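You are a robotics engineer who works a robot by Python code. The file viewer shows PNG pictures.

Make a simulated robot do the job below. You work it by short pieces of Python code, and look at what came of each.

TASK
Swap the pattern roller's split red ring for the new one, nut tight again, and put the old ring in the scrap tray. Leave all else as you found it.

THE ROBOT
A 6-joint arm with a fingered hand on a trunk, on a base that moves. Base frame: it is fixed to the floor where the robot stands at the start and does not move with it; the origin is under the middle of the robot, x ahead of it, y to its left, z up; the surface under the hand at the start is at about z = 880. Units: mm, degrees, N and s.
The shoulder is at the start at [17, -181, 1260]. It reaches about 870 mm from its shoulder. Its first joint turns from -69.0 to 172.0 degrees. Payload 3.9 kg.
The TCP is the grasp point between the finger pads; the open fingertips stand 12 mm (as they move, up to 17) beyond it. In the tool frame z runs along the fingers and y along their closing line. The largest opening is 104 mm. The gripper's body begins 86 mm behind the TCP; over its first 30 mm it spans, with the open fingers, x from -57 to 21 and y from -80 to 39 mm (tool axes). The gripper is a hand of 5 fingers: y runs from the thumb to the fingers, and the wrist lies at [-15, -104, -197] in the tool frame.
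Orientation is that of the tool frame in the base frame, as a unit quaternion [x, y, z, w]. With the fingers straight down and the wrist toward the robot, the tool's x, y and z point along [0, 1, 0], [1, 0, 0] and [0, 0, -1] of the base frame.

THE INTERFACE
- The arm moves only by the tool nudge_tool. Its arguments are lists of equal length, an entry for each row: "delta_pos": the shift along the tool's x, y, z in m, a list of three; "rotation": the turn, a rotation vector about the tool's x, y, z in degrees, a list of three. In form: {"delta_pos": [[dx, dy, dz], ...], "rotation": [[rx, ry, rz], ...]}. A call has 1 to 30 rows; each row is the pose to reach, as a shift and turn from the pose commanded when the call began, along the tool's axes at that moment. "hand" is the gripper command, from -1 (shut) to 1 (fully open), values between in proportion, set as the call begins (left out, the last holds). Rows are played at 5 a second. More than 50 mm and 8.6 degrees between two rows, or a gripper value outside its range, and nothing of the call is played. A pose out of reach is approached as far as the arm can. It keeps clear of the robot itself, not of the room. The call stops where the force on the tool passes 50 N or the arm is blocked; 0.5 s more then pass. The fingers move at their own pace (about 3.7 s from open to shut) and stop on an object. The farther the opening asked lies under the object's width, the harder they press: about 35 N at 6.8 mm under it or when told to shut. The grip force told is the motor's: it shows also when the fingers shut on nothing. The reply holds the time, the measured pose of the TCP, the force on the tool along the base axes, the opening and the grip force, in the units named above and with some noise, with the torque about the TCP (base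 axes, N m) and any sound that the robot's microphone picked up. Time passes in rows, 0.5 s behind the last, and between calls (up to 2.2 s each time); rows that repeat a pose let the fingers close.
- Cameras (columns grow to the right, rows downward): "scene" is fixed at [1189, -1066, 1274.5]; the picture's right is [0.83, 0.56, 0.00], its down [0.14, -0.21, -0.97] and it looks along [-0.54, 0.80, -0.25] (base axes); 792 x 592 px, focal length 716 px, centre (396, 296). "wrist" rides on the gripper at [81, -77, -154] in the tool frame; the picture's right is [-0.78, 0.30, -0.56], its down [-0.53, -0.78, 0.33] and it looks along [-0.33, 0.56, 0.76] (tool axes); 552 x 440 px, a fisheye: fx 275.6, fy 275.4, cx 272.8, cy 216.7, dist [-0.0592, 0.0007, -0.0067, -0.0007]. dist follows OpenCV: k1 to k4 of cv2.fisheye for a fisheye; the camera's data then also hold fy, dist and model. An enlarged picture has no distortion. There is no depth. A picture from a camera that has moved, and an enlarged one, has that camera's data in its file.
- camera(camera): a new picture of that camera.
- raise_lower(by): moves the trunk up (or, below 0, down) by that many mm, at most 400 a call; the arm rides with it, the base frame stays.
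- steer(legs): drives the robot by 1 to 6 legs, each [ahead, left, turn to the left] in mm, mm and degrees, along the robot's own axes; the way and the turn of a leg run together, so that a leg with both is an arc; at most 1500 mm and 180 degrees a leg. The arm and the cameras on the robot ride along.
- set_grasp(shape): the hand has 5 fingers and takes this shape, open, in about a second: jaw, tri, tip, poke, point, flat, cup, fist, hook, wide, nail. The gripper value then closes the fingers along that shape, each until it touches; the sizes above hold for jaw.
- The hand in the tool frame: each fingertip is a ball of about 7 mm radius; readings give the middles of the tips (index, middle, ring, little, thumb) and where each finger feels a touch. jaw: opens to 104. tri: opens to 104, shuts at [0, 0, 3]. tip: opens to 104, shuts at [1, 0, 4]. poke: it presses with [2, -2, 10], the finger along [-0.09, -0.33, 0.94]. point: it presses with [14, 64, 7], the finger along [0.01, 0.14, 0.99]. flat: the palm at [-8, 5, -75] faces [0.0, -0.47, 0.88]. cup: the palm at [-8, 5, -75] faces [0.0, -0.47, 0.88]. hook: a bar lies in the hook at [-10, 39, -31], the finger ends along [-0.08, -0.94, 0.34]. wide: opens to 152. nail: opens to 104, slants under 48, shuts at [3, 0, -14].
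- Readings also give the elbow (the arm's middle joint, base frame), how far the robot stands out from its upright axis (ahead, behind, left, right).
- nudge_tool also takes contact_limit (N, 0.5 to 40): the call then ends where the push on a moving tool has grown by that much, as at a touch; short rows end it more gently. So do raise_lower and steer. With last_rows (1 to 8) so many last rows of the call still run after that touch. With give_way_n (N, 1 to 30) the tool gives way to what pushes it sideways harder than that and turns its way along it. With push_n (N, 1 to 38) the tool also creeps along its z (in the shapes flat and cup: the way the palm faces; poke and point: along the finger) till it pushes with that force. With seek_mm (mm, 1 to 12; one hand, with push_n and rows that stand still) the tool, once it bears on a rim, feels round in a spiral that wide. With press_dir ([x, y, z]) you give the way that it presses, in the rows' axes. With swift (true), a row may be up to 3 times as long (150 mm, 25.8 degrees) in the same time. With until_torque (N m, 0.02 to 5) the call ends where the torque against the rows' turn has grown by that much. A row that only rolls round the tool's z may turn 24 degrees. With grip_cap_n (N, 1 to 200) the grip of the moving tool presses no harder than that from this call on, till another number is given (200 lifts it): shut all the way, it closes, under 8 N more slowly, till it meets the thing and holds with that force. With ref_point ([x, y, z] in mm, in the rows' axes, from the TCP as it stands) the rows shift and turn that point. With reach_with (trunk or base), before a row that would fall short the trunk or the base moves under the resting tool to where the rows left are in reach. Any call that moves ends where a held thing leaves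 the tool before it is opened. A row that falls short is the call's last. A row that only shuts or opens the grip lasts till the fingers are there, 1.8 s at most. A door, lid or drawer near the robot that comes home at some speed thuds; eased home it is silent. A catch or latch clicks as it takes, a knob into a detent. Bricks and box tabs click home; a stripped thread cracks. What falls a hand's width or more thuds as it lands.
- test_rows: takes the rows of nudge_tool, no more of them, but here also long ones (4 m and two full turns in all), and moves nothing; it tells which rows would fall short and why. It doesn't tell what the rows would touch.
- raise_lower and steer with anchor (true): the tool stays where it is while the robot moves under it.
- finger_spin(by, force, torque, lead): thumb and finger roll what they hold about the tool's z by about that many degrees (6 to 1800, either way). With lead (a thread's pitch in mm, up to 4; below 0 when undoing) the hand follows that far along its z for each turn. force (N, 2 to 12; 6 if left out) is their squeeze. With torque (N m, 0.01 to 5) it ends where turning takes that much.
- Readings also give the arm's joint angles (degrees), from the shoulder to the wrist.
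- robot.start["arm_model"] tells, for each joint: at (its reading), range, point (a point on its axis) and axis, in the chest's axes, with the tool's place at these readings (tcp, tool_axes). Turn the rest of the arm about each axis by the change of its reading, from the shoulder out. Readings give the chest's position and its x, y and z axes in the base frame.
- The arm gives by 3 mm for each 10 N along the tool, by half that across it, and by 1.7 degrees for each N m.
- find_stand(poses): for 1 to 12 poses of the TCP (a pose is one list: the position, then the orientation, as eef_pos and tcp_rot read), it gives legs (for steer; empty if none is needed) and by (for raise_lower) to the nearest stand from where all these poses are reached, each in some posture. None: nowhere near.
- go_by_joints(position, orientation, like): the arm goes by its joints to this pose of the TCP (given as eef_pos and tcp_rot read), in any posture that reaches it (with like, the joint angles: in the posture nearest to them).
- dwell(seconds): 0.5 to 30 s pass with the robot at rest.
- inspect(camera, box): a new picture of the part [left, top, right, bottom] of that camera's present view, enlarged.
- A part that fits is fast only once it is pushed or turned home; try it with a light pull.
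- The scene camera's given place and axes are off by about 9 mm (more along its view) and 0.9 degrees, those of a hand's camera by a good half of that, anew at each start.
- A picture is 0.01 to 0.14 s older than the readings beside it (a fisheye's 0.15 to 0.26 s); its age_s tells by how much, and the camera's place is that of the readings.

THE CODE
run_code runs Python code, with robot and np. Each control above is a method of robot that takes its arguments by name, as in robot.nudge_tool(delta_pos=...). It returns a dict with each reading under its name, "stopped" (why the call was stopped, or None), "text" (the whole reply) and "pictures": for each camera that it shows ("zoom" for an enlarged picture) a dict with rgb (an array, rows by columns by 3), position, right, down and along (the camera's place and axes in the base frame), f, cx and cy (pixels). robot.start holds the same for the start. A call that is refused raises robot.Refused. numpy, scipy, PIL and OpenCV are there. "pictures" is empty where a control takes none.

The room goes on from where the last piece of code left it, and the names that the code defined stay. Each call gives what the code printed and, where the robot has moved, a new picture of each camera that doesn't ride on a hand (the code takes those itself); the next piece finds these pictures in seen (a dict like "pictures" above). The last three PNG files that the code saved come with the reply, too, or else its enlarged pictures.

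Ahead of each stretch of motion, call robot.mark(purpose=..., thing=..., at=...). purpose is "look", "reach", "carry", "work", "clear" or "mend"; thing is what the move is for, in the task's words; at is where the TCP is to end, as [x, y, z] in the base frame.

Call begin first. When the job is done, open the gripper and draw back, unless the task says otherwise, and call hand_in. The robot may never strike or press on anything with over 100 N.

Request:
begin()

```text
The code runs in /workdir/runs/start0.
clock: 0.0
eef_pos: [548.9, -439.6, 1233.4]
tcp_rot: [0.707, 0.708, 0.002, 0.001]
wrist_force: [0.4, -0.5, 0.4]
wrist_torque: [0.01, -0.01, 0.0]
gripper_width: 103.7
grasp_force: 0.0
shape: jaw
fingertips: [[6.0, 58.2, 2.8], [-10.8, 59.6, 3.9], [-27.5, 58.7, 0.4], [-43.2, 57.2, -18.8], [0.9, -59.1, 1.8]]
joint angles: [68.3, 32.4, 0.0, 85.3, 31.0, -115.6, -2.9]
elbow: [283.0, -357.1, 1179.0]
trunk travel left (down, up): [-364.0, 93.0]
robot x, y, heading: [-2.8, 2.6, -0.2]
stands out: [626.0, 301.0, 290.0, 502.0]
chest position: [-21.9, -4.4, 1261.3]
chest axes: [[0.9997, 0.0001, -0.026], [0.0, 1.0, 0.0034], [0.026, -0.0034, 0.9997]]
at 0 s; pictures: scene
```

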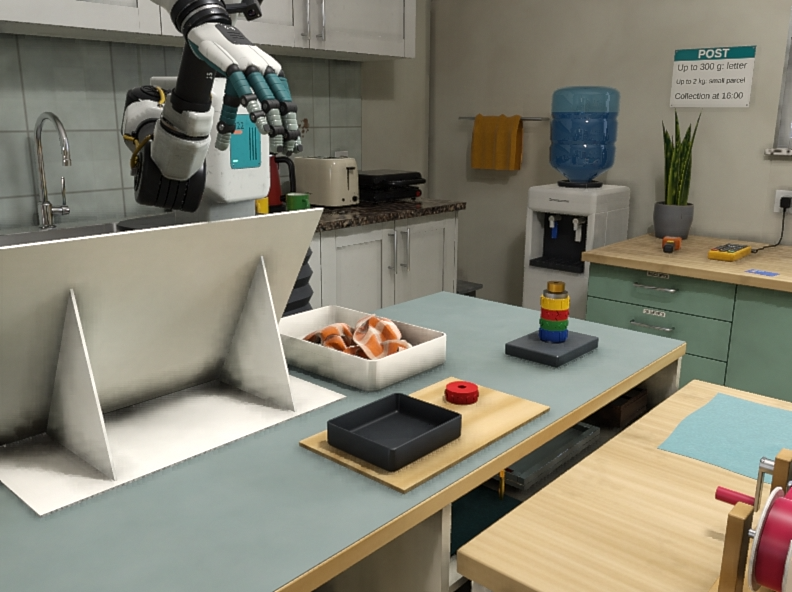

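```python
from PIL import Image
print(robot.start.keys())
print(robot.start['arm_model'])
s=robot.start['pictures']['scene']
print({k:v for k,v in s.items() if k!='rgb'})
a=robot.inspect(camera='scene',box=[490,265,620,375])
print(a['text'])
Image.fromarray(a['pictures']['zoom']['rgb']).save('a.png')
b=robot.inspect(camera='scene',box=[290,350,560,500])
Image.fromarray(b['pictures']['zoom']['rgb']).save('b.png')
w=robot.camera(camera='wrist')
Image.fromarray(w['pictures']['wrist']['rgb']).save('w.png')
print({k:v for k,v in w['pictures']['wrist'].items() if k!='rgb'})
print({k:v for k,v in a['pictures']['zoom'].items() if k!='rgb'})
```

```text
dict_keys(['stopped', 'text', 'clock', 'eef_pos', 'tcp_rot', 'wrist_force', 'wrist_torque', 'gripper_width', 'grasp_force', 'shape', 'fingertips', 'joint angles', 'elbow', 'trunk travel left (down, up)', 'robot x, y, heading', 'stands out', 'chest position', 'chest axes', 'pictures', 'arm_model'])
{'at': [68.27, 32.39, 0.0, 85.28, 31.02, -115.6, -2.9], 'range': [[-66.0, 170.0], [-23.0, 147.0], [0.0, 0.0], [2.0, 144.0], [-164.0, 164.0], [-115.0, 115.0], [-172.0, 172.0]], 'point': [[37.9, -107.3, 1.4], [37.9, -177.0, 1.7], [115.8, -230.3, -29.1], [308.7, -354.5, -73.0], [373.0, -374.5, 2.8], [459.7, -444.6, 186.8], [494.1, -444.9, 143.9]], 'axis': [[-0.0001, -1.0, 0.0034], [-0.3688, -0.0031, -0.9295], [0.0, 0.0, 0.0], [-0.498, -0.8437, 0.2004], [0.4321, -0.0411, 0.9009], [-0.0394, -0.9989, -0.0266], [0.6258, -0.0039, -0.78]], 'slides': [False, False, False, False, False, False, False], 'tcp': [570.0, -430.6, -7.2], 'tool_axes': [[-0.0002, 1.0, -0.0051], [0.9995, 0.0003, 0.0304], [0.0304, -0.0051, -0.9995]]}
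{'position': array([ 1189. , -1066. ,  1274.5]), 'right': array([0.8277, 0.5612, 0.    ]), 'down': array([ 0.1419, -0.2094, -0.9675]), 'along': array([-0.5429,  0.8008, -0.2529]), 'f': 715.9, 'cx': 396.0, 'cy': 296.0, 'age_s': 0.022}
5.38 times; it has an f, cx and cy of its own
{'position': array([ 474.1, -357.3, 1387.2]), 'right': array([ 0.2941, -0.7765,  0.5572]), 'down': array([-0.7763, -0.5341, -0.3348]), 'along': array([ 0.5576, -0.3341, -0.7599]), 'f': 275.6, 'cx': 272.8, 'cy': 216.7, 'fy': 275.4, 'dist': array([-0.0592,  0.0007, -0.0067, -0.0007]), 'model': 'fisheye', 'age_s': 0.168}
{'position': array([ 1189. , -1066. ,  1274.5]), 'right': array([0.8277, 0.5612, 0.    ]), 'down': array([ 0.1419, -0.2094, -0.9675]), 'along': array([-0.5429,  0.8008, -0.2529]), 'f': 3852.6, 'cx': -459.7, 'cy': 166.8, 'age_s': 0.022}
at 0 s; pictures: a.png, b.png, w.png
```

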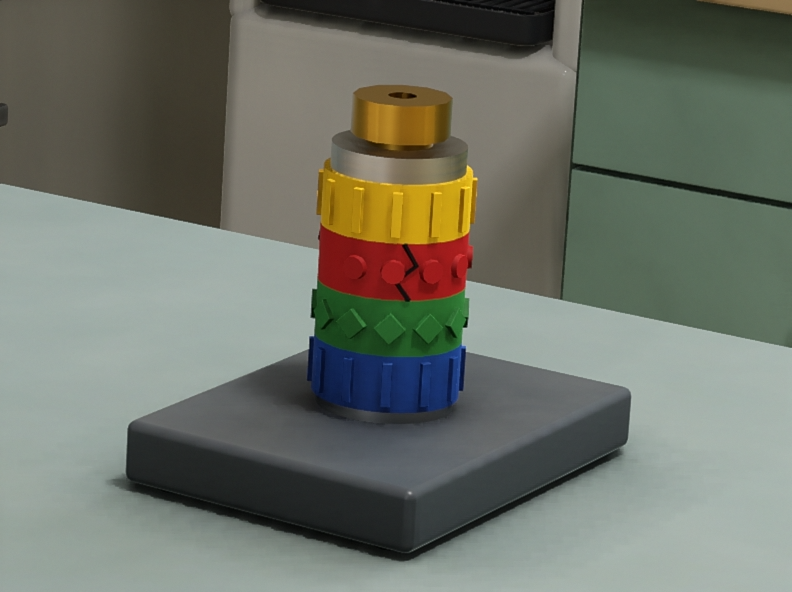

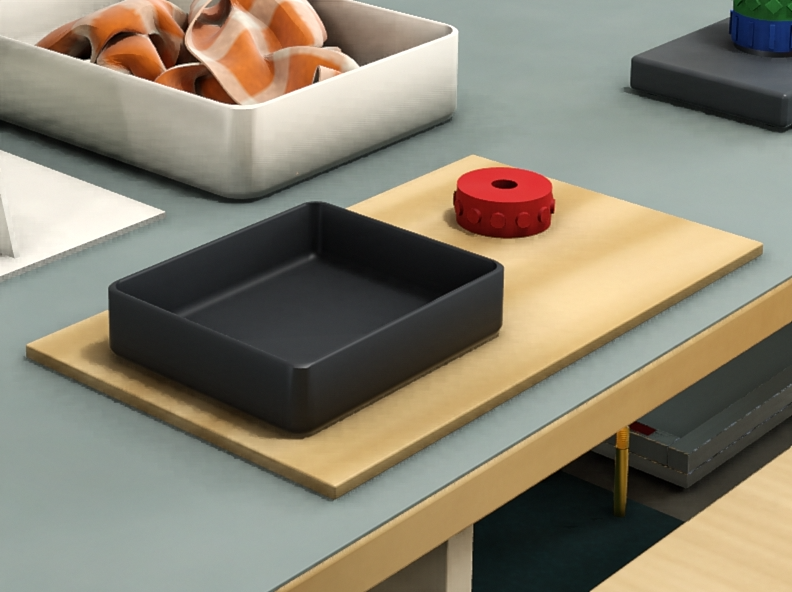

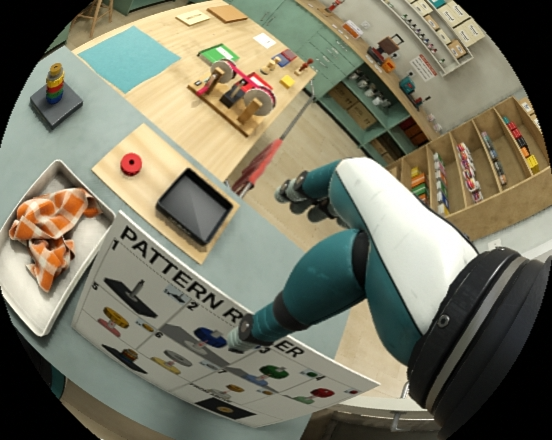

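```python
def zoom(cam,box,name):
    r=robot.inspect(camera=cam,box=box)
    p=r['pictures']['zoom']
    Image.fromarray(p['rgb']).save(name)
    return p
z1=zoom('wrist',[70,220,250,400],'a.png')
z2=zoom('wrist',[170,280,380,440],'b.png')
z3=zoom('wrist',[10,50,110,140],'c.png')
for z in (z1,z2,z3): print({k:v for k,v in z.items() if k!='rgb'},z['rgb'].shape)
```

```text
{'position': array([ 474.1, -357.3, 1387.2]), 'right': array([ 0.2941, -0.7765,  0.5572]), 'down': array([-0.7763, -0.5341, -0.3348]), 'along': array([ 0.5576, -0.3341, -0.7599]), 'f': 425.1, 'cx': 587.1, 'cy': 7.7, 'age_s': 0.168} (552, 552, 3)
{'position': array([ 474.1, -357.3, 1387.2]), 'right': array([ 0.2941, -0.7765,  0.5572]), 'down': array([-0.7763, -0.5341, -0.3348]), 'along': array([ 0.5576, -0.3341, -0.7599]), 'f': 462.6, 'cx': 268.5, 'cy': -73.6, 'age_s': 0.168} (552, 552, 3)
{'position': array([ 474.1, -357.3, 1387.2]), 'right': array([ 0.2941, -0.7765,  0.5572]), 'down': array([-0.7763, -0.5341, -0.3348]), 'along': array([ 0.5576, -0.3341, -0.7599]), 'f': 305.7, 'cx': 655.3, 'cy': 655.3, 'age_s': 0.168} (552, 552, 3)
at 0 s; pictures: a.png, b.png, c.png
```

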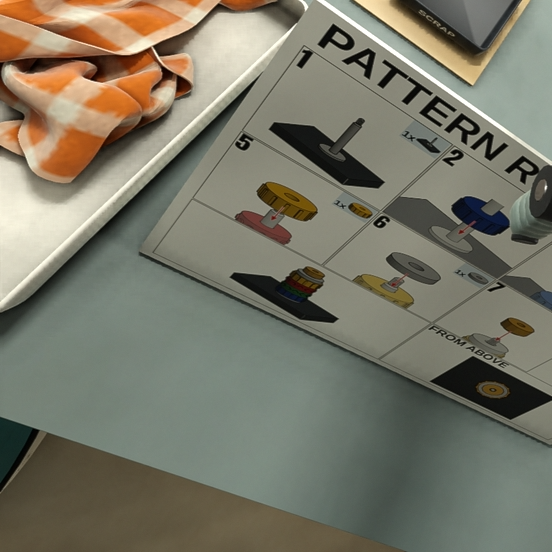

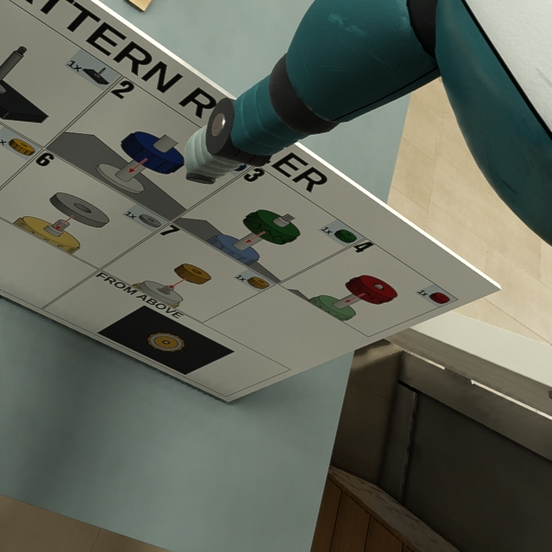

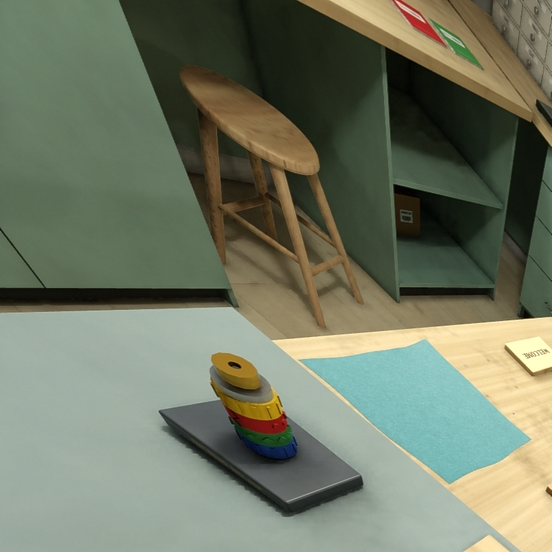

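```python
import cv2
from scipy.spatial.transform import Rotation as R
def ray(p,u,v):
    if p.get('model')=='fisheye':
        K=np.array([[p['f'],0,p['cx']],[0,p['fy'],p['cy']],[0,0,1.]])
        xy=cv2.fisheye.undistortPoints(np.array([[[u,v]]],float),K,np.array(p['dist'],float))[0,0]
    else:
        xy=[(u-p['cx'])/p['f'],(v-p['cy'])/p['f']]
    d=np.array(p['right'])*xy[0]+np.array(p['down'])*xy[1]+np.array(p['along'])
    return np.array(p['position'],float),d/np.linalg.norm(d)
def onz(p,u,v,z):
    o,d=ray(p,u,v); return o+d*(z-o[2])/d[2]
def proj(p,X):
    X=np.atleast_2d(np.array(X,float))-p['position']
    c=np.stack([X@p['right'],X@p['down'],X@p['along']],1)
    if p.get('model')=='fisheye':
        r=np.hypot(c[:,0],c[:,1]); th=np.arctan2(r,c[:,2]); k=p['dist']
        td=th*(1+k[0]*th**2+k[1]*th**4+k[2]*th**6+k[3]*th**8)
        return np.stack([p['cx']+p['f']*td*c[:,0]/r,p['cy']+p['fy']*td*c[:,1]/r],1)
    return np.stack([p['cx']+p['f']*c[:,0]/c[:,2],p['cy']+p['f']*c[:,1]/c[:,2]],1)
def tri(rays):
    A=np.zeros((3,3));b=np.zeros(3)
    for o,d in rays:
        M=np.eye(3)-np.outer(d,d);A+=M;b+=M@o
    X=np.linalg.solve(A,b)
    return X,[float(np.linalg.norm(np.cross(X-o,d))) for o,d in rays]
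np.set_printoptions(precision=2,suppress=True)
sA=a['pictures']['zoom']; sB=b['pictures']['zoom']; w0=w['pictures']['wrist']
print('nut top',tri([ray(sA,402,95),ray(z3,235,365)]))
print('new ring top',tri([ray(sB,505,184),ray(w0,130,162)]))
for nm,uv in dict(b1=(27,346),b2=(335,487),b3=(762,243),b4=(472,155)).items(): print(nm,onz(sB,*uv,886))
for nm,uv in dict(s1=(127,480),s2=(410,555),s3=(629,442)).items(): print(nm,onz(sA,*uv,880))
for uv in [(686,343),(443,292),(277,590),(40,515),(346,396),(446,365),(372,391)]: print(uv,onz(s,*uv,880))
z4=zoom('wrist',[85,300,165,380],'a.png')
z5=zoom('wrist',[150,340,260,430],'b.png')
z6=zoom('wrist',[85,115,245,270],'c.png')
```

```text
nut top (array([760.62,  42.44, 996.08]), [1.655709366045224, 1.6557093660453763])
new ring top (array([ 741.73, -239.31,  899.73]), [1.4950314250371461, 1.4950314250373333])
b1 [ 649.02 -477.41  886.  ]
b2 [ 815.83 -500.16  886.  ]
b3 [ 858.11 -208.71  886.  ]
b4 [ 692.12 -186.47  886.  ]
s1 [706.73 -31.73 880.  ]
s2 [804.22 -45.5  880.  ]
s3 [822.86  91.04 880.  ]
(686, 343) [941.77 198.7  880.  ]
(443, 292) [408.98 271.05 880.  ]
(277, 590) [ 811.5  -688.92  880.  ]
(40, 515) [ 534.15 -737.05  880.  ]
(346, 396) [ 598.45 -321.46  880.  ]
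(446, 365) [ 651.74 -131.68  880.  ]
(372, 391) [ 618.06 -285.67  880.  ]
at 0 s; pictures: a.png, b.png, c.png
```

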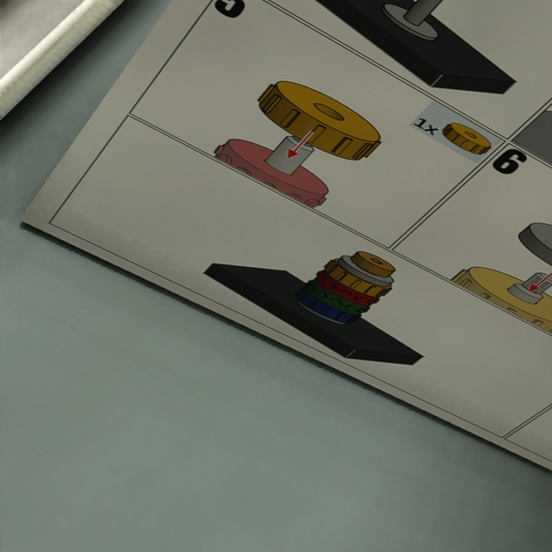

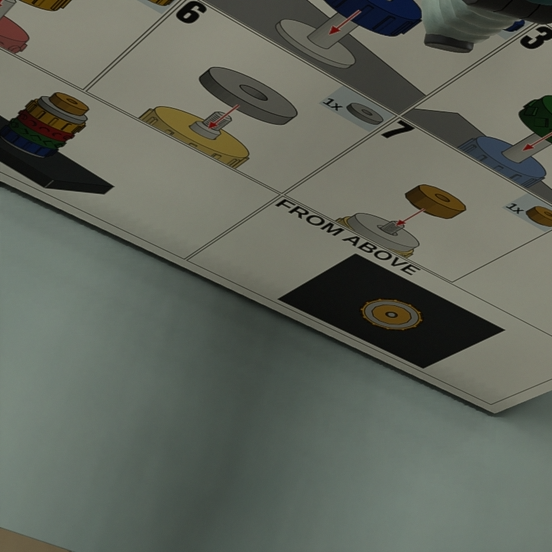

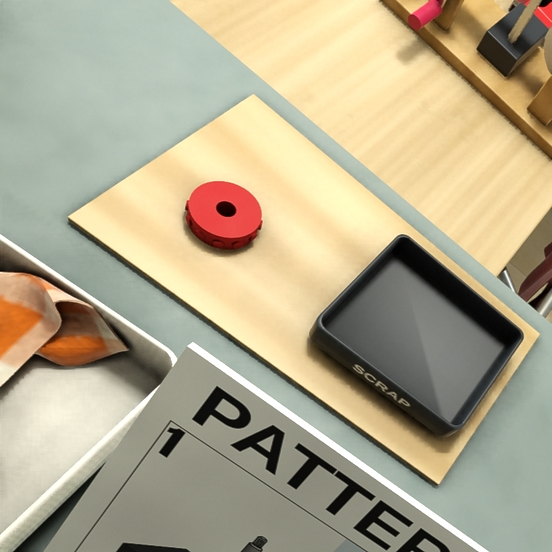

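```python
print('card top corner',tri([ray(s,323,208),ray(z6,191,344)]))
print('board corners')
for (u1,v1),(u2,v2) in [((472,155),(68,217)),((762,243),(251,95)),((27,346),(440,483))]:
    print(tri([ray(sB,u1,v1),ray(z6,u2,v2)]))
print('ring',tri([ray(sB,505,184),ray(z6,226,208)]))
print('tray')
for (u1,v1),(u2,v2) in [((318,202),(315,320)),((503,264),(402,235)),((301,367),(524,331)),((109,287),(451,430))]:
    print(tri([ray(sB,u1,v1),ray(z6,u2,v2)]))
print('table near edge',onz(z1,0,417,880),onz(z1,470,550,880),onz(z2,0,497,880),onz(z2,310,552,880),onz(z2,352,355,880))
def Rz(deg): return R.from_euler('z',deg,degrees=True)
R0=R.from_matrix(np.array([[0,1,0],[1,0,0],[0,0,-1.]]).T)
def ori(yaw): return Rz(yaw)*R0
for yaw in (-20,0,20,40,60):
    q=list(ori(yaw).as_quat())
    P=[[761,42,1060],[761,42,945],[742,-239,893],[742,-239,1000],[745,-400,900],[745,-400,980],[790,-130,890]]
    try: print(yaw,robot.find_stand(poses=[p+q for p in P])['text'])
    except Exception as e: print(yaw,e)
zz=zoom('scene',[525,272,585,332],'a.png')
```

```text
card top corner (array([ 560.94, -318.34, 1143.76]), [1.1943538367355335, 1.194353836735659])
board corners
(array([ 686.43, -174.62,  881.53]), [1.0280391306399232, 1.0280391306398733])
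(array([ 853.88, -194.82,  880.91]), [1.4187429384398738, 1.4187429384397479])
(array([ 648.38, -474.14,  884.8 ]), [1.7447736022788318, 1.7447736022786258])
ring (array([ 743.31, -242.41,  901.06]), [1.3865504137675837, 1.3865504137674753])
tray
(array([ 698.54, -334.51,  912.78]), [1.442816504695727, 1.4428165046959696])
(array([ 800.83, -348.89,  913.52]), [1.0793851214836345, 1.0793851214836712])
(array([ 786.37, -473.41,  914.9 ]), [3.1582874620701924, 3.1582874620701507])
(array([ 678.46, -456.89,  912.44]), [1.6070807211343796, 1.6070807211347378])
table near edge [ 310.85 -295.93  880.  ] [ 279.72 -660.58  880.  ] [ 280.67 -541.09  880.  ] [ 270.88 -848.52  880.  ] [ 417.31 -864.28  880.  ]
-20 legs: [[75.0, -75.0, 0.0], [0.0, 0.0, 30.0]]
by: 0.0
0 legs: [[75.0, -150.0, 0.0], [0.0, 0.0, 30.0]]
by: 0.0
20 legs: [[75.0, -75.0, 0.0], [0.0, 0.0, 15.0]]
by: -200.0
40 legs: [[75.0, -75.0, 0.0], [0.0, 0.0, 15.0]]
by: -200.0
60 legs: [[75.0, -150.0, 0.0], [0.0, 0.0, 30.0]]
by: -100.0
at 0 s; pictures: scene, a.png
```

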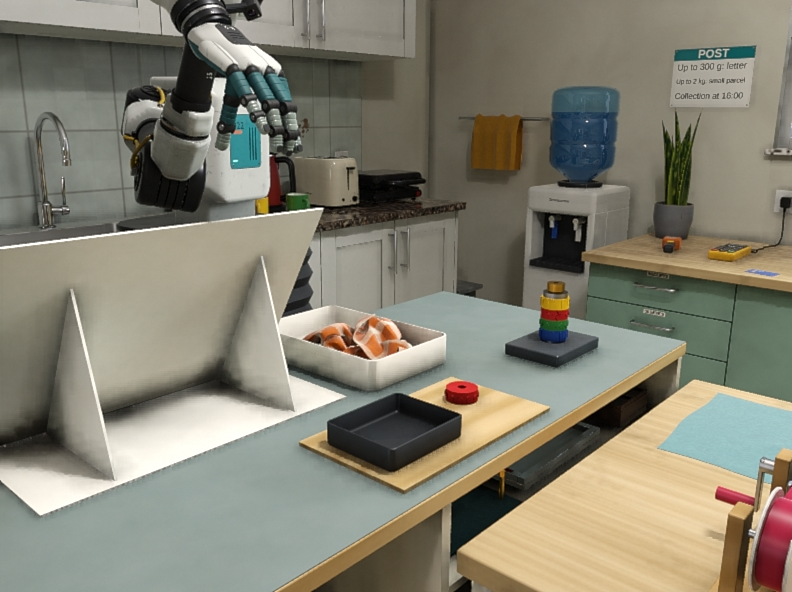

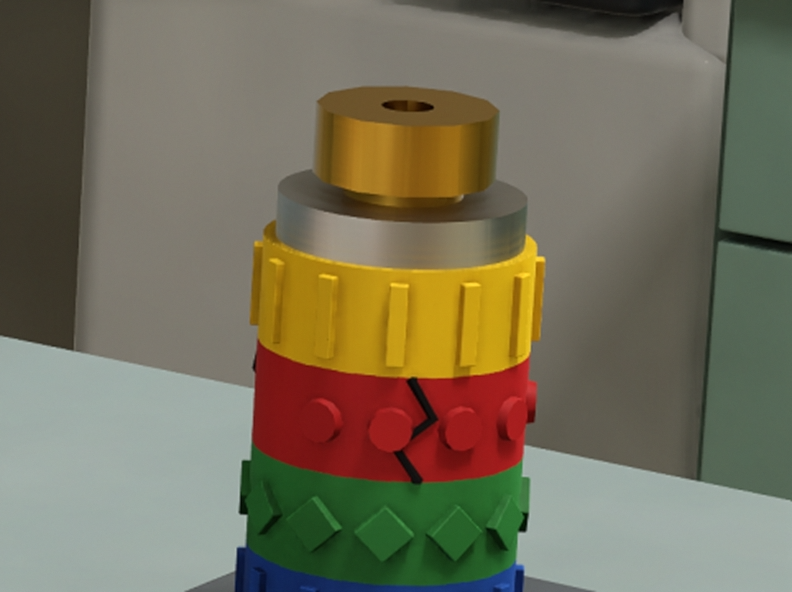

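```python
from scipy.optimize import least_squares
AM=robot.start['arm_model']
q0=np.array(AM['at']);PT=np.array(AM['point']);AX=np.array(AM['axis']);RG=np.array(AM['range'])
act=[0,1,3,4,5,6]
def fk(q):
    Rm=np.eye(3);t=np.zeros(3);pts=[]
    for i in range(7):
        pts.append(Rm@PT[i]+t)
        if i==2: continue
        Ri=R.from_rotvec(AX[i]/np.linalg.norm(AX[i])*np.radians(q[i]-q0[i])).as_matrix()
        t=t+Rm@(PT[i]-Ri@PT[i]);Rm=Rm@Ri
    return Rm@np.array(AM['tcp'])+t,Rm@np.array(AM['tool_axes']).T,np.array(pts)
C0=np.array(robot.start['chest position']);CA0=np.array(robot.start['chest axes']).T
def chest(x,y,h,dz=0):
    Rh=Rz(h).as_matrix()
    return np.array([x,y,dz])+Rh@(C0-np.array([-2.8,2.6,0])),Rh@CA0
def ik(p,Rt,ch,qi=None):
    c,A=ch; pl=A.T@(np.array(p)-c); Rl=A.T@Rt.as_matrix()
    qi=np.array([60,30,0,40,0,-70,0.]) if qi is None else np.array(qi,float)
    def f(x):
        q=np.zeros(7);q[act]=x;P,Rm,_=fk(q)
        return np.r_[P-pl,200*R.from_matrix(Rm@Rl.T).as_rotvec()]
    r=least_squares(f,np.clip(qi[act],RG[act,0]+.1,RG[act,1]-.1),bounds=(RG[act,0],RG[act,1]),max_nfev=40)
    q=np.zeros(7);q[act]=r.x
    return q,np.linalg.norm(r.fun),fk(q)[2]@A.T+c
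ct=np.array([561,-318,1144.]); cb=onz(z1,140,253,882); print('card bottom',cb)
tdir=np.array([-0.125,-0.992,0])
CARD=np.array([cb+(ct-cb)*a_+tdir*b_ for a_ in np.linspace(0,1,15) for b_ in np.linspace(0,430,22)])
def clear(pts,p):
    S=np.vstack([np.linspace(pts[1],pts[3],12),np.linspace(pts[3],pts[5],16),np.linspace(pts[4],pts[5],12),np.linspace(pts[5],p,8)])
    return np.min(np.linalg.norm(S[:,None]-CARD[None],axis=2))
for st in [(60,150,0,0),(60,100,30,0),(70,150,30,0),(60,100,45,0),(70,150,45,0),(60,80,60,0),(60,120,60,0)]:
    ch=chest(*st); print(st)
    for nm,p,yaws in [('nut',[761,42,990],(-30,0,30)),('park',[780,-120,890],(-30,0)),('new',[743,-242,893],(-30,0)),('tray',[745,-390,897],(-30,-60))]:
        for yaw in yaws:
            q,e,pts=ik(p,ori(yaw),ch)
            print('  ',nm,yaw,np.round(q),'err',round(e),'elbow',np.round(pts[3]),'clr',round(clear(pts,p)))
zz=zoom('wrist',[20,320,140,440],'a.png')
zz=zoom('scene',[380,370,700,592],'b.png')
zz=zoom('scene',[100,0,400,330],'c.png')
```

```text
card bottom [ 408.56 -300.06  882.  ]
(60, 150, 0, 0)
   nut -30 [ 60. -17.   0.  44. -34. -76.  43.] err 0 elbow [ 363.   65. 1121.] clr 393
   nut 0 [ 56. -13.   0.  55. -13. -74.   8.] err 0 elbow [ 360.   43. 1101.] clr 350
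   nut 30 [ 60.  -7.   0.  52.  11. -78. -24.] err 0 elbow [ 376.    9. 1118.] clr 307
   park -30 [ 61.  -1.   0.  25. -23. -54.  39.] err 0 elbow [ 380.  -28. 1121.] clr 256
   park 0 [ 60.   4.   0.  32.   4. -54.  -4.] err 0 elbow [ 376.  -56. 1114.] clr 210
   new -30 [ 54.  11.   0.  41.  -8. -59.  25.] err 0 elbow [ 354.  -97. 1086.] clr 143
   new 0 [ 56.  16.   0.  40.  18. -59. -15.] err 0 elbow [ 355. -127. 1101.] clr 96
   tray -30 [ 68.  23.   0.  11.   1. -39.  12.] err 25 elbow [ 371. -161. 1167.] clr 30
   tray -60 [ 69.  19.   0.   6. -25. -44.  58.] err 33 elbow [ 379. -142. 1168.] clr 67
(60, 100, 30, 0)
   nut -30 [ 42.  11.   0.  79. -21. -97.  48.] err 0 elbow [ 404.   12. 1035.] clr 329
   nut 0 [ 37.  19.   0.  89.   1. -91.  24.] err 0 elbow [ 401.  -39. 1024.] clr 279
   nut 30 [ 36.  28.   0.  90.  28. -87.  -0.] err 0 elbow [ 411.  -90. 1038.] clr 231
   park -30 [ 27.  32.   0.  75.   0. -79.  52.] err 0 elbow [ 382. -128. 1019.] clr 196
   park 0 [ 20.  41.   0.  80.  24. -68.  25.] err 0 elbow [ 371. -183. 1034.] clr 147
   new -30 [  4.  55.   0.  85.  23. -70.  61.] err 0 elbow [ 339. -265. 1074.] clr 81
   new 0 [ -7.  68.   0.  85.  48. -47.  35.] err 0 elbow [ 331. -310. 1133.] clr 39
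   tray -30 [ -4.  70.   0.  67.  44. -50.  51.] err 0 elbow [ 339. -309. 1143.] clr 6
   tray -60 [ 16.  57.   0.  58.  20. -72.  71.] err 0 elbow [ 372. -253. 1094.] clr 34
(70, 150, 30, 0)
   nut -30 [ 37.  18.   0.  86. -14. -99.  47.] err 0 elbow [ 410.   13. 1023.] clr 328
   nut 0 [ 31.  28.   0.  95.  11. -92.  27.] err 0 elbow [ 404.  -50. 1022.] clr 268
   nut 30 [ 29.  38.   0.  95.  38. -85.   3.] err 0 elbow [ 409. -104. 1046.] clr 220
   park -30 [ 20.  40.   0.  78.   8. -77.  53.] err 0 elbow [ 379. -128. 1030.] clr 198
   park 0 [ 13.  50.   0.  82.  33. -63.  27.] err 0 elbow [ 367. -182. 1057.] clr 150
   new -30 [ -7.  66.   0.  84.  33. -60.  67.] err 0 elbow [ 338. -257. 1125.] clr 87
   new 0 [-31.  86.   0.  83.  60. -26.  45.] err 0 elbow [ 355. -279. 1226.] clr 51
   tray -30 [ -6.  72.   0.  59.  53. -44.  43.] err 0 elbow [ 350. -264. 1155.] clr 7
   tray -60 [ 15.  60.   0.  52.  25. -66.  66.] err 0 elbow [ 381. -215. 1110.] clr 50
(60, 100, 45, 0)
   nut -30 [  24.   39.    0.   96.    3. -105.   65.] err 0 elbow [ 440.  -72. 1035.] clr 241
   nut 0 [  9.  57.   0. 105.  29. -85.  55.] err 0 elbow [ 439. -176. 1089.] clr 157
   nut 30 [-11.  84.   0. 104.  59. -49.  39.] err 4 elbow [ 452. -234. 1222.] clr 156
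   park -30 [-18.  73.   0.  92.  32. -67.  91.] err 0 elbow [ 423. -244. 1157.] clr 121
   park 0 [-32.  84.   0.  87.  44. -38.  71.] err 21 elbow [ 440. -245. 1216.] clr 112
   new -30 [-35.  84.   0.  79.  49. -54.  89.] err 55 elbow [ 439. -247. 1216.] clr 96
   new 0 [-58. 100.   0.  53. 164. -24. -27.] err 61 elbow [ 480. -201. 1265.] clr 79
   tray -30 [-66.  96.   0.  43. 145. -23.  13.] err 37 elbow [ 466. -220. 1246.] clr 31
   tray -60 [-44.  87.   0.  57.  72. -48.  92.] err 29 elbow [ 444. -244. 1228.] clr 44
(70, 150, 45, 0)
   nut -30 [  10.   55.    0.  104.   20. -102.   77.] err 0 elbow [ 447. -117. 1079.] clr 205
   nut 0 [-10.  81.   0. 107.  43. -70.  72.] err 17 elbow [ 458. -185. 1203.] clr 179
   nut 30 [-10.  86.   0.  99.  68. -53.  30.] err 33 elbow [ 464. -183. 1233.] clr 188
   park -30 [-31.  83.   0.  88.  40. -58.  98.] err 19 elbow [ 448. -197. 1210.] clr 157
   park 0 [-34.  86.   0.  80.  57. -34.  59.] err 41 elbow [ 453. -193. 1223.] clr 147
   new -30 [-39.  86.   0.  69.  64. -45.  76.] err 66 elbow [ 453. -194. 1225.] clr 122
   new 0 [-56.  95.   0.  46. 164. -30. -33.] err 56 elbow [ 476. -170. 1253.] clr 88
   tray -30 [ 29.  73.   0.   2.  67. -44.  -9.] err 27 elbow [ 488. -140. 1190.] clr 53
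   tray -60 [-58.  90.   0.  49.  90. -36.  82.] err 24 elbow [ 458. -190. 1236.] clr 69
(60, 80, 60, 0)
   nut -30 [-11.  80.   0. 103.  43. -97. 105.] err 33 elbow [ 520. -144. 1201.] clr 188
   nut 0 [-11.  82.   0. 100.  45. -84.  77.] err 67 elbow [ 522. -143. 1208.] clr 191
   nut 30 [ -9.  88.   0.  85.  77. -63.  28.] err 87 elbow [ 529. -138. 1243.] clr 208
   park -30 [-38.  84.   0.  80.  49. -65. 104.] err 69 elbow [ 514. -160. 1215.] clr 180
   park 0 [-65.  99.   0.  49. 164. -26. -13.] err 86 elbow [ 542. -106. 1256.] clr 204
   new -30 [-66.  92.   0.  43. 139. -37.  28.] err 101 elbow [ 525. -143. 1237.] clr 146
   new 0 [  2.  76.   0.   2. 115. -63. -40.] err 88 elbow [ 522. -130. 1182.] clr 107
   tray -30 [-22.  75.   0.   2. 120. -48.  -9.] err 49 elbow [ 502. -161. 1170.] clr 55
   tray -60 [  2.  73.   0.   2.  65. -53.  44.] err 49 elbow [ 518. -128. 1164.] clr 107
(60, 120, 60, 0)
   nut -30 [-12.  81.   0.  99.  44. -98. 103.] err 55 elbow [ 521. -104. 1205.] clr 226
   nut 0 [-11.  83.   0.  94.  50. -83.  72.] err 89 elbow [ 523. -102. 1214.] clr 230
   nut 30 [-12.  91.   0.  71.  97. -61.   8.] err 101 elbow [ 531.  -94. 1261.] clr 254
   park -30 [-41.  85.   0.  72.  58. -57.  95.] err 79 elbow [ 516. -118. 1221.] clr 218
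   park 0 [-64.  96.   0.  45. 164. -30. -17.] err 81 elbow [ 535.  -84. 1248.] clr 212
   new -30 [ 14.  74.   0.   2.  76. -57.   4.] err 93 elbow [ 529.  -72. 1181.] clr 163
   new 0 [-13.  76.   0.   2. 132. -61. -44.] err 73 elbow [ 512. -108. 1178.] clr 106
   tray -30 [-31.  74.   0.   2. 131. -44. -12.] err 30 elbow [ 492. -136. 1167.] clr 57
   tray -60 [-10.  73.   0.   2.  78. -48.  40.] err 33 elbow [ 508. -105. 1159.] clr 107
at 0 s; pictures: a.png, b.png, c.png
```

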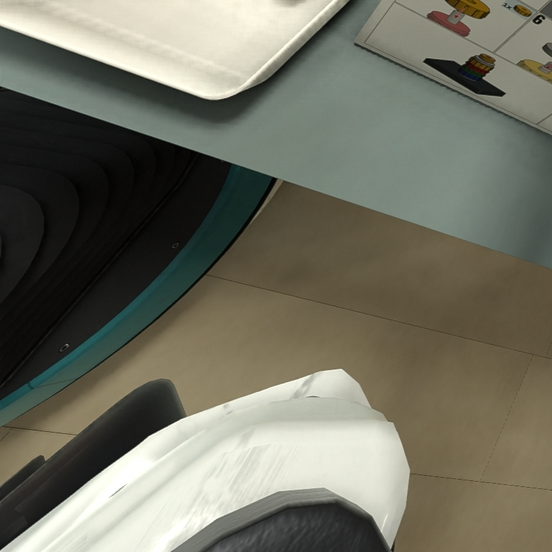

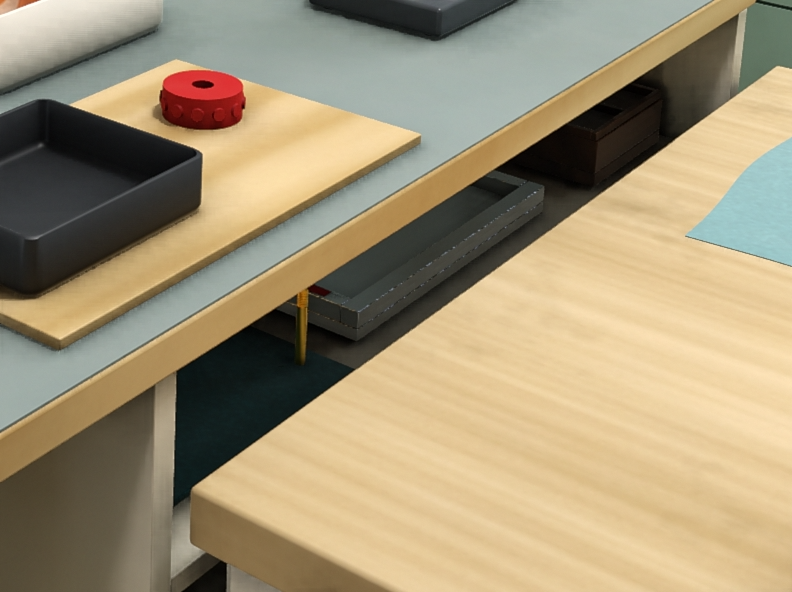

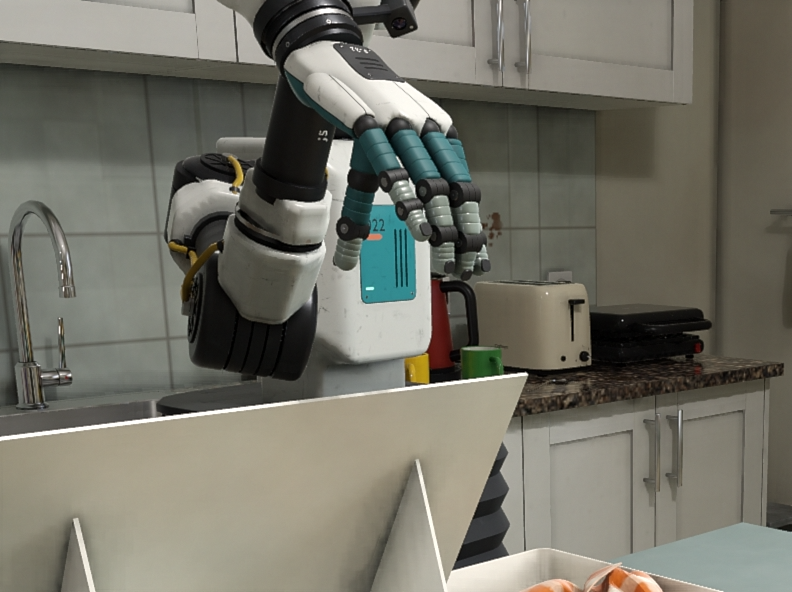

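```python
import itertools,time
def orit(yaw,tilt=0,dirn=None):
    # lean: fingers point outward along azimuth dirn by tilt
    dirn=yaw if dirn is None else dirn
    ax=np.array([np.sin(np.radians(dirn)),-np.cos(np.radians(dirn)),0])
    return R.from_rotvec(ax*np.radians(tilt))*ori(yaw)
print(orit(0,10).as_matrix()[:,2])
res=[];t0=time.time()
for y in (100,150,200,250):
  x=357+0.145*y-298
  for h in (10,20,28,35):
    for dz in (-60,0,80):
      ch=chest(x,y,h,dz)
      best=None
      for yaw,tilt in itertools.product((-60,-80,-98),(0,12)):
        p=[748,-388,900]
        q,e,pts=ik(p,orit(yaw,tilt),ch,[30,45,0,40,0,-70,70])
        if e<1:
            c=clear(pts,p)
            res.append((round(c),round(x),y,h,dz,yaw,tilt,np.round(q),np.round(pts[3])))
print(time.time()-t0)
for tl in (0,12):
    for r_ in sorted([r_ for r_ in res if r_[6]==tl],key=lambda r_:-r_[0])[:22]: print(r_)
```

```text
[ 0.17  0.   -0.98]
8.351854085922241
(130, 81, 150, 28, -60, -98, 0, array([ 63.,  49.,   0.,  13., -16., -78.,  85.]), array([ 483., -126., 1122.]))
(114, 74, 100, 28, 0, -98, 0, array([ 55.,  43.,   0.,  16., -14., -78.,  92.]), array([ 471., -152., 1143.]))
(114, 81, 150, 35, -60, -98, 0, array([ 35.,  61.,   0.,  36.,   9., -88.,  89.]), array([ 462., -160., 1083.]))
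(113, 88, 200, 28, -60, -80, 0, array([ 42.,  57.,   0.,  32.,   5., -74.,  68.]), array([ 446., -132., 1085.]))
(108, 81, 150, 20, 0, -80, 0, array([ 62.,  39.,   0.,   9., -18., -61.,  74.]), array([ 457., -131., 1161.]))
(107, 74, 100, 28, -60, -98, 0, array([ 50.,  46.,   0.,  34.,  -9., -92.,  88.]), array([ 459., -174., 1073.]))
(107, 88, 200, 35, 0, -80, 0, array([ 22.,  63.,   0.,  32.,  22., -67.,  76.]), array([ 444., -135., 1131.]))
(104, 81, 150, 20, -60, -80, 0, array([ 54.,  42.,   0.,  32., -10., -78.,  69.]), array([ 438., -151., 1076.]))
(97, 74, 100, 35, 0, -98, 0, array([ 33.,  54.,   0.,  37.,   7., -87.,  95.]), array([ 452., -184., 1110.]))
(96, 74, 100, 10, -60, -80, 0, array([ 70.,  24.,   0.,  14., -27., -72.,  74.]), array([ 435., -162., 1119.]))
(95, 81, 150, 28, 0, -80, 0, array([ 36.,  51.,   0.,  37.,   4., -74.,  76.]), array([ 429., -165., 1106.]))
(95, 95, 250, 28, -60, -60, 0, array([ 38.,  63.,   0.,  29.,  21., -60.,  43.]), array([ 437., -112., 1101.]))
(94, 74, 100, 28, 80, -80, 0, array([ 42.,  42.,   0.,  21.,  -7., -63.,  83.]), array([ 443., -161., 1174.]))
(91, 74, 100, 20, 0, -80, 0, array([ 50.,  36.,   0.,  32., -13., -75.,  76.]), array([ 427., -174., 1106.]))
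(88, 74, 100, 20, -60, -80, 0, array([ 50.,  38.,   0.,  42., -11., -85.,  72.]), array([ 426., -186., 1053.]))
(88, 88, 200, 20, 0, -60, 0, array([ 51.,  46.,   0.,  22.,   2., -55.,  48.]), array([ 432., -125., 1136.]))
(87, 81, 150, 28, -60, -80, 0, array([ 34.,  56.,   0.,  47.,   9., -84.,  75.]), array([ 423., -186., 1060.]))
(85, 88, 200, 20, -60, -60, 0, array([ 46.,  50.,   0.,  38.,   7., -68.,  47.]), array([ 416., -147., 1072.]))
(84, 74, 100, 35, -60, -98, 0, array([ 30.,  59.,   0.,  47.,  12., -97.,  94.]), array([ 446., -209., 1065.]))
(84, 88, 200, 35, -60, -80, 0, array([  5.,  74.,   0.,  48.,  39., -74.,  83.]), array([ 420., -180., 1111.]))
(80, 81, 150, 10, -60, -60, 0, array([ 59.,  32.,   0.,  32., -10., -67.,  48.]), array([ 412., -157., 1078.]))
(80, 81, 150, 10, 0, -60, 0, array([ 66.,  30.,   0.,   8., -17., -50.,  53.]), array([ 428., -144., 1167.]))
(172, 88, 200, 35, -60, -98, 12, array([ 46.,  58.,   0.,  17., -12., -75.,  89.]), array([ 488.,  -86., 1096.]))
(156, 81, 150, 35, 0, -98, 12, array([ 42.,  51.,   0.,  18., -13., -75.,  97.]), array([ 479., -111., 1124.]))
(154, 81, 150, 28, -60, -98, 12, array([ 53.,  46.,   0.,  23., -23., -82.,  91.]), array([ 471., -120., 1081.]))
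(151, 95, 250, 35, 0, -80, 12, array([ 26.,  61.,   0.,  20.,   5., -55.,  80.]), array([ 458.,  -72., 1125.]))
(148, 95, 250, 28, -60, -80, 12, array([ 37.,  58.,   0.,  30.,  -3., -65.,  74.]), array([ 442.,  -90., 1074.]))
(144, 74, 100, 28, 0, -98, 12, array([ 55.,  39.,   0.,  13., -28., -77., 100.]), array([ 473., -133., 1133.]))
(144, 88, 200, 20, 0, -80, 12, array([ 59.,  40.,   0.,   5., -31., -53.,  84.]), array([ 457.,  -90., 1151.]))
(143, 74, 100, 20, -60, -98, 12, array([ 70.,  32.,   0.,   4., -39., -77.,  98.]), array([ 471., -135., 1128.]))
(139, 88, 200, 20, -60, -80, 12, array([ 49.,  43.,   0.,  32., -19., -70.,  74.]), array([ 432., -113., 1061.]))
(138, 81, 150, 35, -60, -98, 12, array([ 32.,  57.,   0.,  38.,  -3., -89.,  93.]), array([ 458., -149., 1061.]))
(133, 74, 100, 28, -60, -98, 12, array([ 49.,  42.,   0.,  33., -22., -90.,  92.]), array([ 458., -157., 1057.]))
(133, 88, 200, 28, 0, -80, 12, array([ 32.,  51.,   0.,  33.,  -6., -66.,  82.]), array([ 428., -120., 1098.]))
(132, 81, 150, 10, -60, -80, 12, array([ 63.,  26.,   0.,  19., -36., -67.,  78.]), array([ 428., -125., 1088.]))
(128, 74, 100, 35, 0, -98, 12, array([ 35.,  49.,   0.,  33.,  -9., -87.,  99.]), array([ 456., -161., 1095.]))
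(127, 81, 150, 20, 0, -80, 12, array([ 46.,  37.,   0.,  30., -23., -68.,  82.]), array([ 423., -134., 1094.]))
(123, 81, 150, 20, -60, -80, 12, array([ 45.,  40.,   0.,  42., -19., -78.,  76.]), array([ 418., -149., 1038.]))
(123, 88, 200, 28, -60, -80, 12, array([ 28.,  57.,   0.,  46.,   1., -76.,  79.]), array([ 416., -147., 1052.]))
(122, 95, 250, 35, -60, -80, 12, array([ -1.,  73.,   0.,  45.,  28., -67.,  88.]), array([ 419., -134., 1102.]))
(121, 81, 150, 35, 80, -80, 12, array([ 21.,  50.,   0.,  30.,  -4., -61.,  94.]), array([ 430., -139., 1151.]))
(120, 74, 100, 10, -60, -80, 12, array([ 59.,  22.,   0.,  29., -36., -74.,  78.]), array([ 417., -153., 1064.]))
(120, 74, 100, 10, 0, -80, 12, array([ 66.,  21.,   0.,   3., -44., -60.,  92.]), array([ 433., -145., 1158.]))
(115, 74, 100, 28, 80, -80, 12, array([ 35.,  39.,   0.,  28., -20., -65.,  93.]), array([ 423., -157., 1144.]))
at 0 s; pictures: none, as the robot has not moved
```

```python
zb=robot.inspect(camera='wrist',box=[20,320,140,440])['pictures']['zoom']
for z in (100,200,300):
    print(z,[ (np.round(onz(zb,u,v,z)[:2]),round(np.hypot(*onz(zb,u,v,z)[:2]))) for u,v in [(0,428),(110,360),(207,275),(277,180)]])
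q_=list(ori(0).as_quat())
for x in (800,850,900,950,1000):
    print(x,robot.find_stand(poses=[[x,40,990]+q_])['text'].replace('\n',' '))
for st in [(80,150,23,0),(80,140,24,30)]:
    ch=chest(*st); print(st)
    for nm,p,yaws in [('nut',[761,42,990],(-20,0,20)),('above',[761,42,1060],(-20,0,20)),('p1',[655,120,888],(0,20)),('p2',[645,30,888],(0,)),('p3',[760,-110,890],(-20,0)),('p4',[770,160,890],(0,20)),('new',[743,-242,893],(-40,-60,-85)),('tray',[745,-398,897],(-75,-85)),('trayup',[745,-398,960],(-75,-85))]:
        for yaw in yaws:
            q,e,pts=ik(p,ori(yaw),ch)
            print('  ',nm,yaw,np.round(q),'err',round(e),'elbow',np.round(pts[3]),'clr',round(clear(pts,p)))
print('cloth',tri([ray(s,377,316),ray(w0,70,205)]),'rim',tri([ray(sB,458,28),ray(w0,60,161)]))
```

```text
100 [(array([-255., -160.]), 301), (array([-190., -223.]), 293), (array([ -88., -265.]), 279), (array([  50., -262.]), 267)]
200 [(array([-198., -176.]), 265), (array([-138., -234.]), 272), (array([ -45., -272.]), 276), (array([  83., -269.]), 282)]
300 [(array([-142., -191.]), 238), (array([ -87., -244.]), 259), (array([  -1., -279.]), 279), (array([ 116., -277.]), 300)]
800 legs: [[75.0, 225.0, 0.0], [0.0, 0.0, 30.0]] by: 0.0
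850 legs: [[75.0, -75.0, 0.0], [0.0, 0.0, 60.0]] by: -100.0
900 legs: [[75.0, -75.0, 0.0], [0.0, 0.0, 60.0]] by: -200.0
950 legs: [[75.0, -75.0, 0.0], [0.0, 0.0, 60.0]] by: -200.0
1000 legs: [[1125.0, 600.0, 0.0], [0.0, 0.0, -60.0]] by: 0.0
(80, 150, 23, 0)
   nut -20 [ 40.  10.   0.  85. -15. -94.  34.] err 0 elbow [ 398.   25. 1024.] clr 341
   nut 0 [ 37.  15.   0.  90.   2. -91.  19.] err 0 elbow [ 397.  -10. 1020.] clr 307
   nut 20 [ 37.  22.   0.  92.  20. -90.   3.] err 0 elbow [ 402.  -45. 1027.] clr 273
   above -20 [  47.   10.    0.   87.  -15. -102.   30.] err 0 elbow [ 426.   35. 1055.] clr 351
   above 0 [  45.   16.    0.   92.    2. -101.   17.] err 0 elbow [ 426.   -0. 1051.] clr 316
   above 20 [ 44.  22.   0.  93.  20. -99.   3.] err 0 elbow [ 430.  -37. 1057.] clr 281
   p1 0 [ 18.  -4.   0. 102. -17. -84.  19.] err 0 elbow [275.  56. 954.] clr 385
   p1 20 [ 17.   3.   0. 105.   1. -84.   3.] err 0 elbow [286.  17. 952.] clr 346
   p2 0 [ 10.  14.   0. 111.  -1. -86.  25.] err 0 elbow [271. -56. 948.] clr 286
   p3 -20 [ 23.  31.   0.  83.   7. -76.  39.] err 0 elbow [ 357. -117. 1008.] clr 204
   p3 0 [ 20.  37.   0.  85.  24. -70.  21.] err 0 elbow [ 351. -152. 1021.] clr 171
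   p4 0 [ 38.  -1.   0.  69. -16. -72.  24.] err 0 elbow [ 372.   82. 1015.] clr 400
   p4 20 [ 38.   3.   0.  73.   1. -72.   2.] err 0 elbow [ 380.   58. 1014.] clr 375
   new -40 [ 17.  45.   0.  78.  13. -76.  57.] err 0 elbow [ 345. -191. 1043.] clr 124
   new -60 [ 25.  38.   0.  70.   0. -85.  70.] err 0 elbow [ 372. -149. 1036.] clr 159
   new -85 [ 38.  32.   0.  54. -11. -94.  87.] err 0 elbow [ 414. -101. 1055.] clr 197
   tray -75 [ 45.  45.   0.  30.  -3. -68.  68.] err 0 elbow [ 429. -157. 1114.] clr 88
   tray -85 [ 60.  43.   0.   8. -16. -62.  78.] err 3 elbow [ 462. -132. 1161.] clr 107
   trayup -75 [ 44.  49.   0.  42.   1. -79.  66.] err 0 elbow [ 421. -176. 1120.] clr 73
   trayup -85 [ 54.  46.   0.  29.  -9. -78.  73.] err 0 elbow [ 447. -152. 1144.] clr 95
(80, 140, 24, 30)
   nut -20 [ 37.   9.   0.  84. -15. -90.  36.] err 0 elbow [ 389.   16. 1042.] clr 338
   nut 0 [ 34.  15.   0.  89.   1. -87.  20.] err 0 elbow [ 388.  -18. 1038.] clr 305
   nut 20 [ 33.  21.   0.  91.  19. -86.   4.] err 0 elbow [ 393.  -52. 1045.] clr 273
   above -20 [ 43.  10.   0.  87. -15. -99.  33.] err 0 elbow [ 415.   26. 1070.] clr 346
   above 0 [ 41.  16.   0.  92.   1. -97.  18.] err 0 elbow [ 415.  -10. 1065.] clr 312
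   above 20 [ 40.  22.   0.  94.  20. -95.   4.] err 0 elbow [ 420.  -46. 1071.] clr 277
   p1 0 [ 16.  -4.   0.  98. -18. -79.  22.] err 0 elbow [267.  45. 980.] clr 384
   p1 20 [ 15.   3.   0. 102.   0. -79.   4.] err 0 elbow [277.   9. 977.] clr 347
   p2 0 [  8.  13.   0. 108.  -3. -81.  26.] err 0 elbow [261. -60. 974.] clr 292
   p3 -20 [ 21.  30.   0.  80.   5. -72.  41.] err 0 elbow [ 352. -119. 1030.] clr 206
   p3 0 [ 18.  36.   0.  83.  22. -66.  21.] err 0 elbow [ 347. -153. 1042.] clr 173
   p4 0 [ 37.  -1.   0.  65. -17. -68.  26.] err 0 elbow [ 368.   74. 1041.] clr 398
   p4 20 [ 37.   3.   0.  69.   1. -67.   3.] err 0 elbow [ 376.   51. 1039.] clr 374
   new -40 [ 15.  43.   0.  76.  11. -72.  58.] err 0 elbow [ 343. -191. 1063.] clr 125
   new -60 [ 23.  37.   0.  68.  -1. -82.  72.] err 0 elbow [ 369. -151. 1058.] clr 158
   new -85 [ 36.  32.   0.  52. -11. -90.  90.] err 0 elbow [ 412. -103. 1077.] clr 196
   tray -75 [ 43.  44.   0.  27.  -3. -64.  71.] err 0 elbow [ 431. -158. 1135.] clr 86
   tray -85 [ 56.  42.   0.   9. -15. -60.  81.] err 5 elbow [ 461. -136. 1174.] clr 104
   trayup -75 [ 39.  49.   0.  43.   2. -77.  69.] err 0 elbow [ 416. -184. 1136.] clr 70
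   trayup -85 [ 49.  46.   0.  31.  -7. -77.  76.] err 0 elbow [ 443. -159. 1157.] clr 92
cloth (array([ 577.79, -214.34,  969.51]), [1.0507024214745322, 1.050702421474597]) rim (array([ 643.46, -121.24,  927.25]), [1.5282930841556677, 1.5282930841556597])
at 0 s; pictures: scene, 021_zoom.png
```

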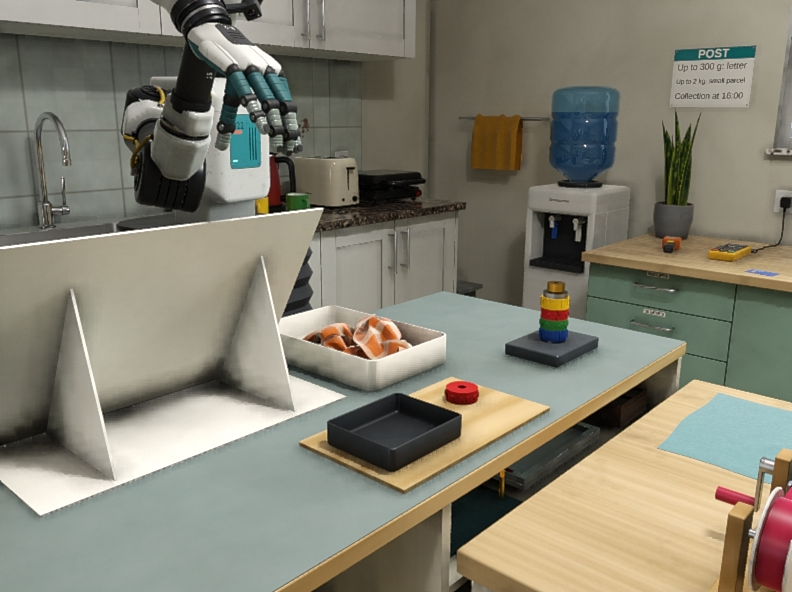

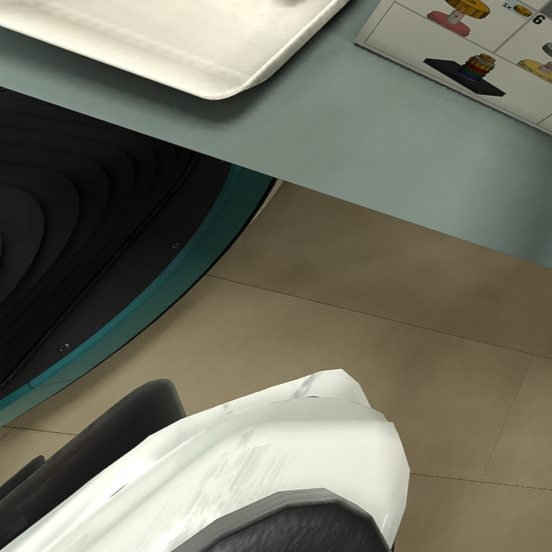

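```python
robot.mark(purpose='reach',thing='nut of the pattern roller',at=[765,-37,1233])
r=robot.steer(legs=[[117,129,23.5]])
print(r['text'])
w1=robot.camera(camera='wrist')['pictures']['wrist']
Image.fromarray(w1['rgb']).save('w.png')
print(proj(w1,[761,42,996]),proj(w1,[743,-242,901]))
```

```text
clock: 2.4
eef_pos: [766.8, -32.7, 1232.1]
tcp_rot: [0.548, 0.836, 0.001, -0.001]
wrist_force: [0.8, -0.4, -0.5]
wrist_torque: [0.02, 0.0, 0.03]
gripper_width: 103.7
grasp_force: 0.1
shape: jaw
fingertips: [[6.0, 58.2, 2.8], [-10.8, 59.6, 3.9], [-27.5, 58.7, 0.4], [-43.2, 57.2, -18.8], [0.9, -59.1, 1.8]]
joint angles: [68.3, 32.4, 0.0, 85.2, 31.1, -115.6, -2.9]
elbow: [492.9, -64.3, 1178.7]
trunk travel left (down, up): [-364.0, 93.0]
robot x, y, heading: [87.5, 148.7, 23.5]
stands out: [626.0, 303.0, 295.0, 502.0]
chest position: [69.8, 138.3, 1259.6]
chest axes: [[0.9167, 0.3987, -0.0257], [-0.3988, 0.917, 0.0037], [0.0251, 0.0069, 0.9997]]
[[145.58 257.49]] [[233.24 386.98]]
at 2 s; pictures: scene, w.png
```

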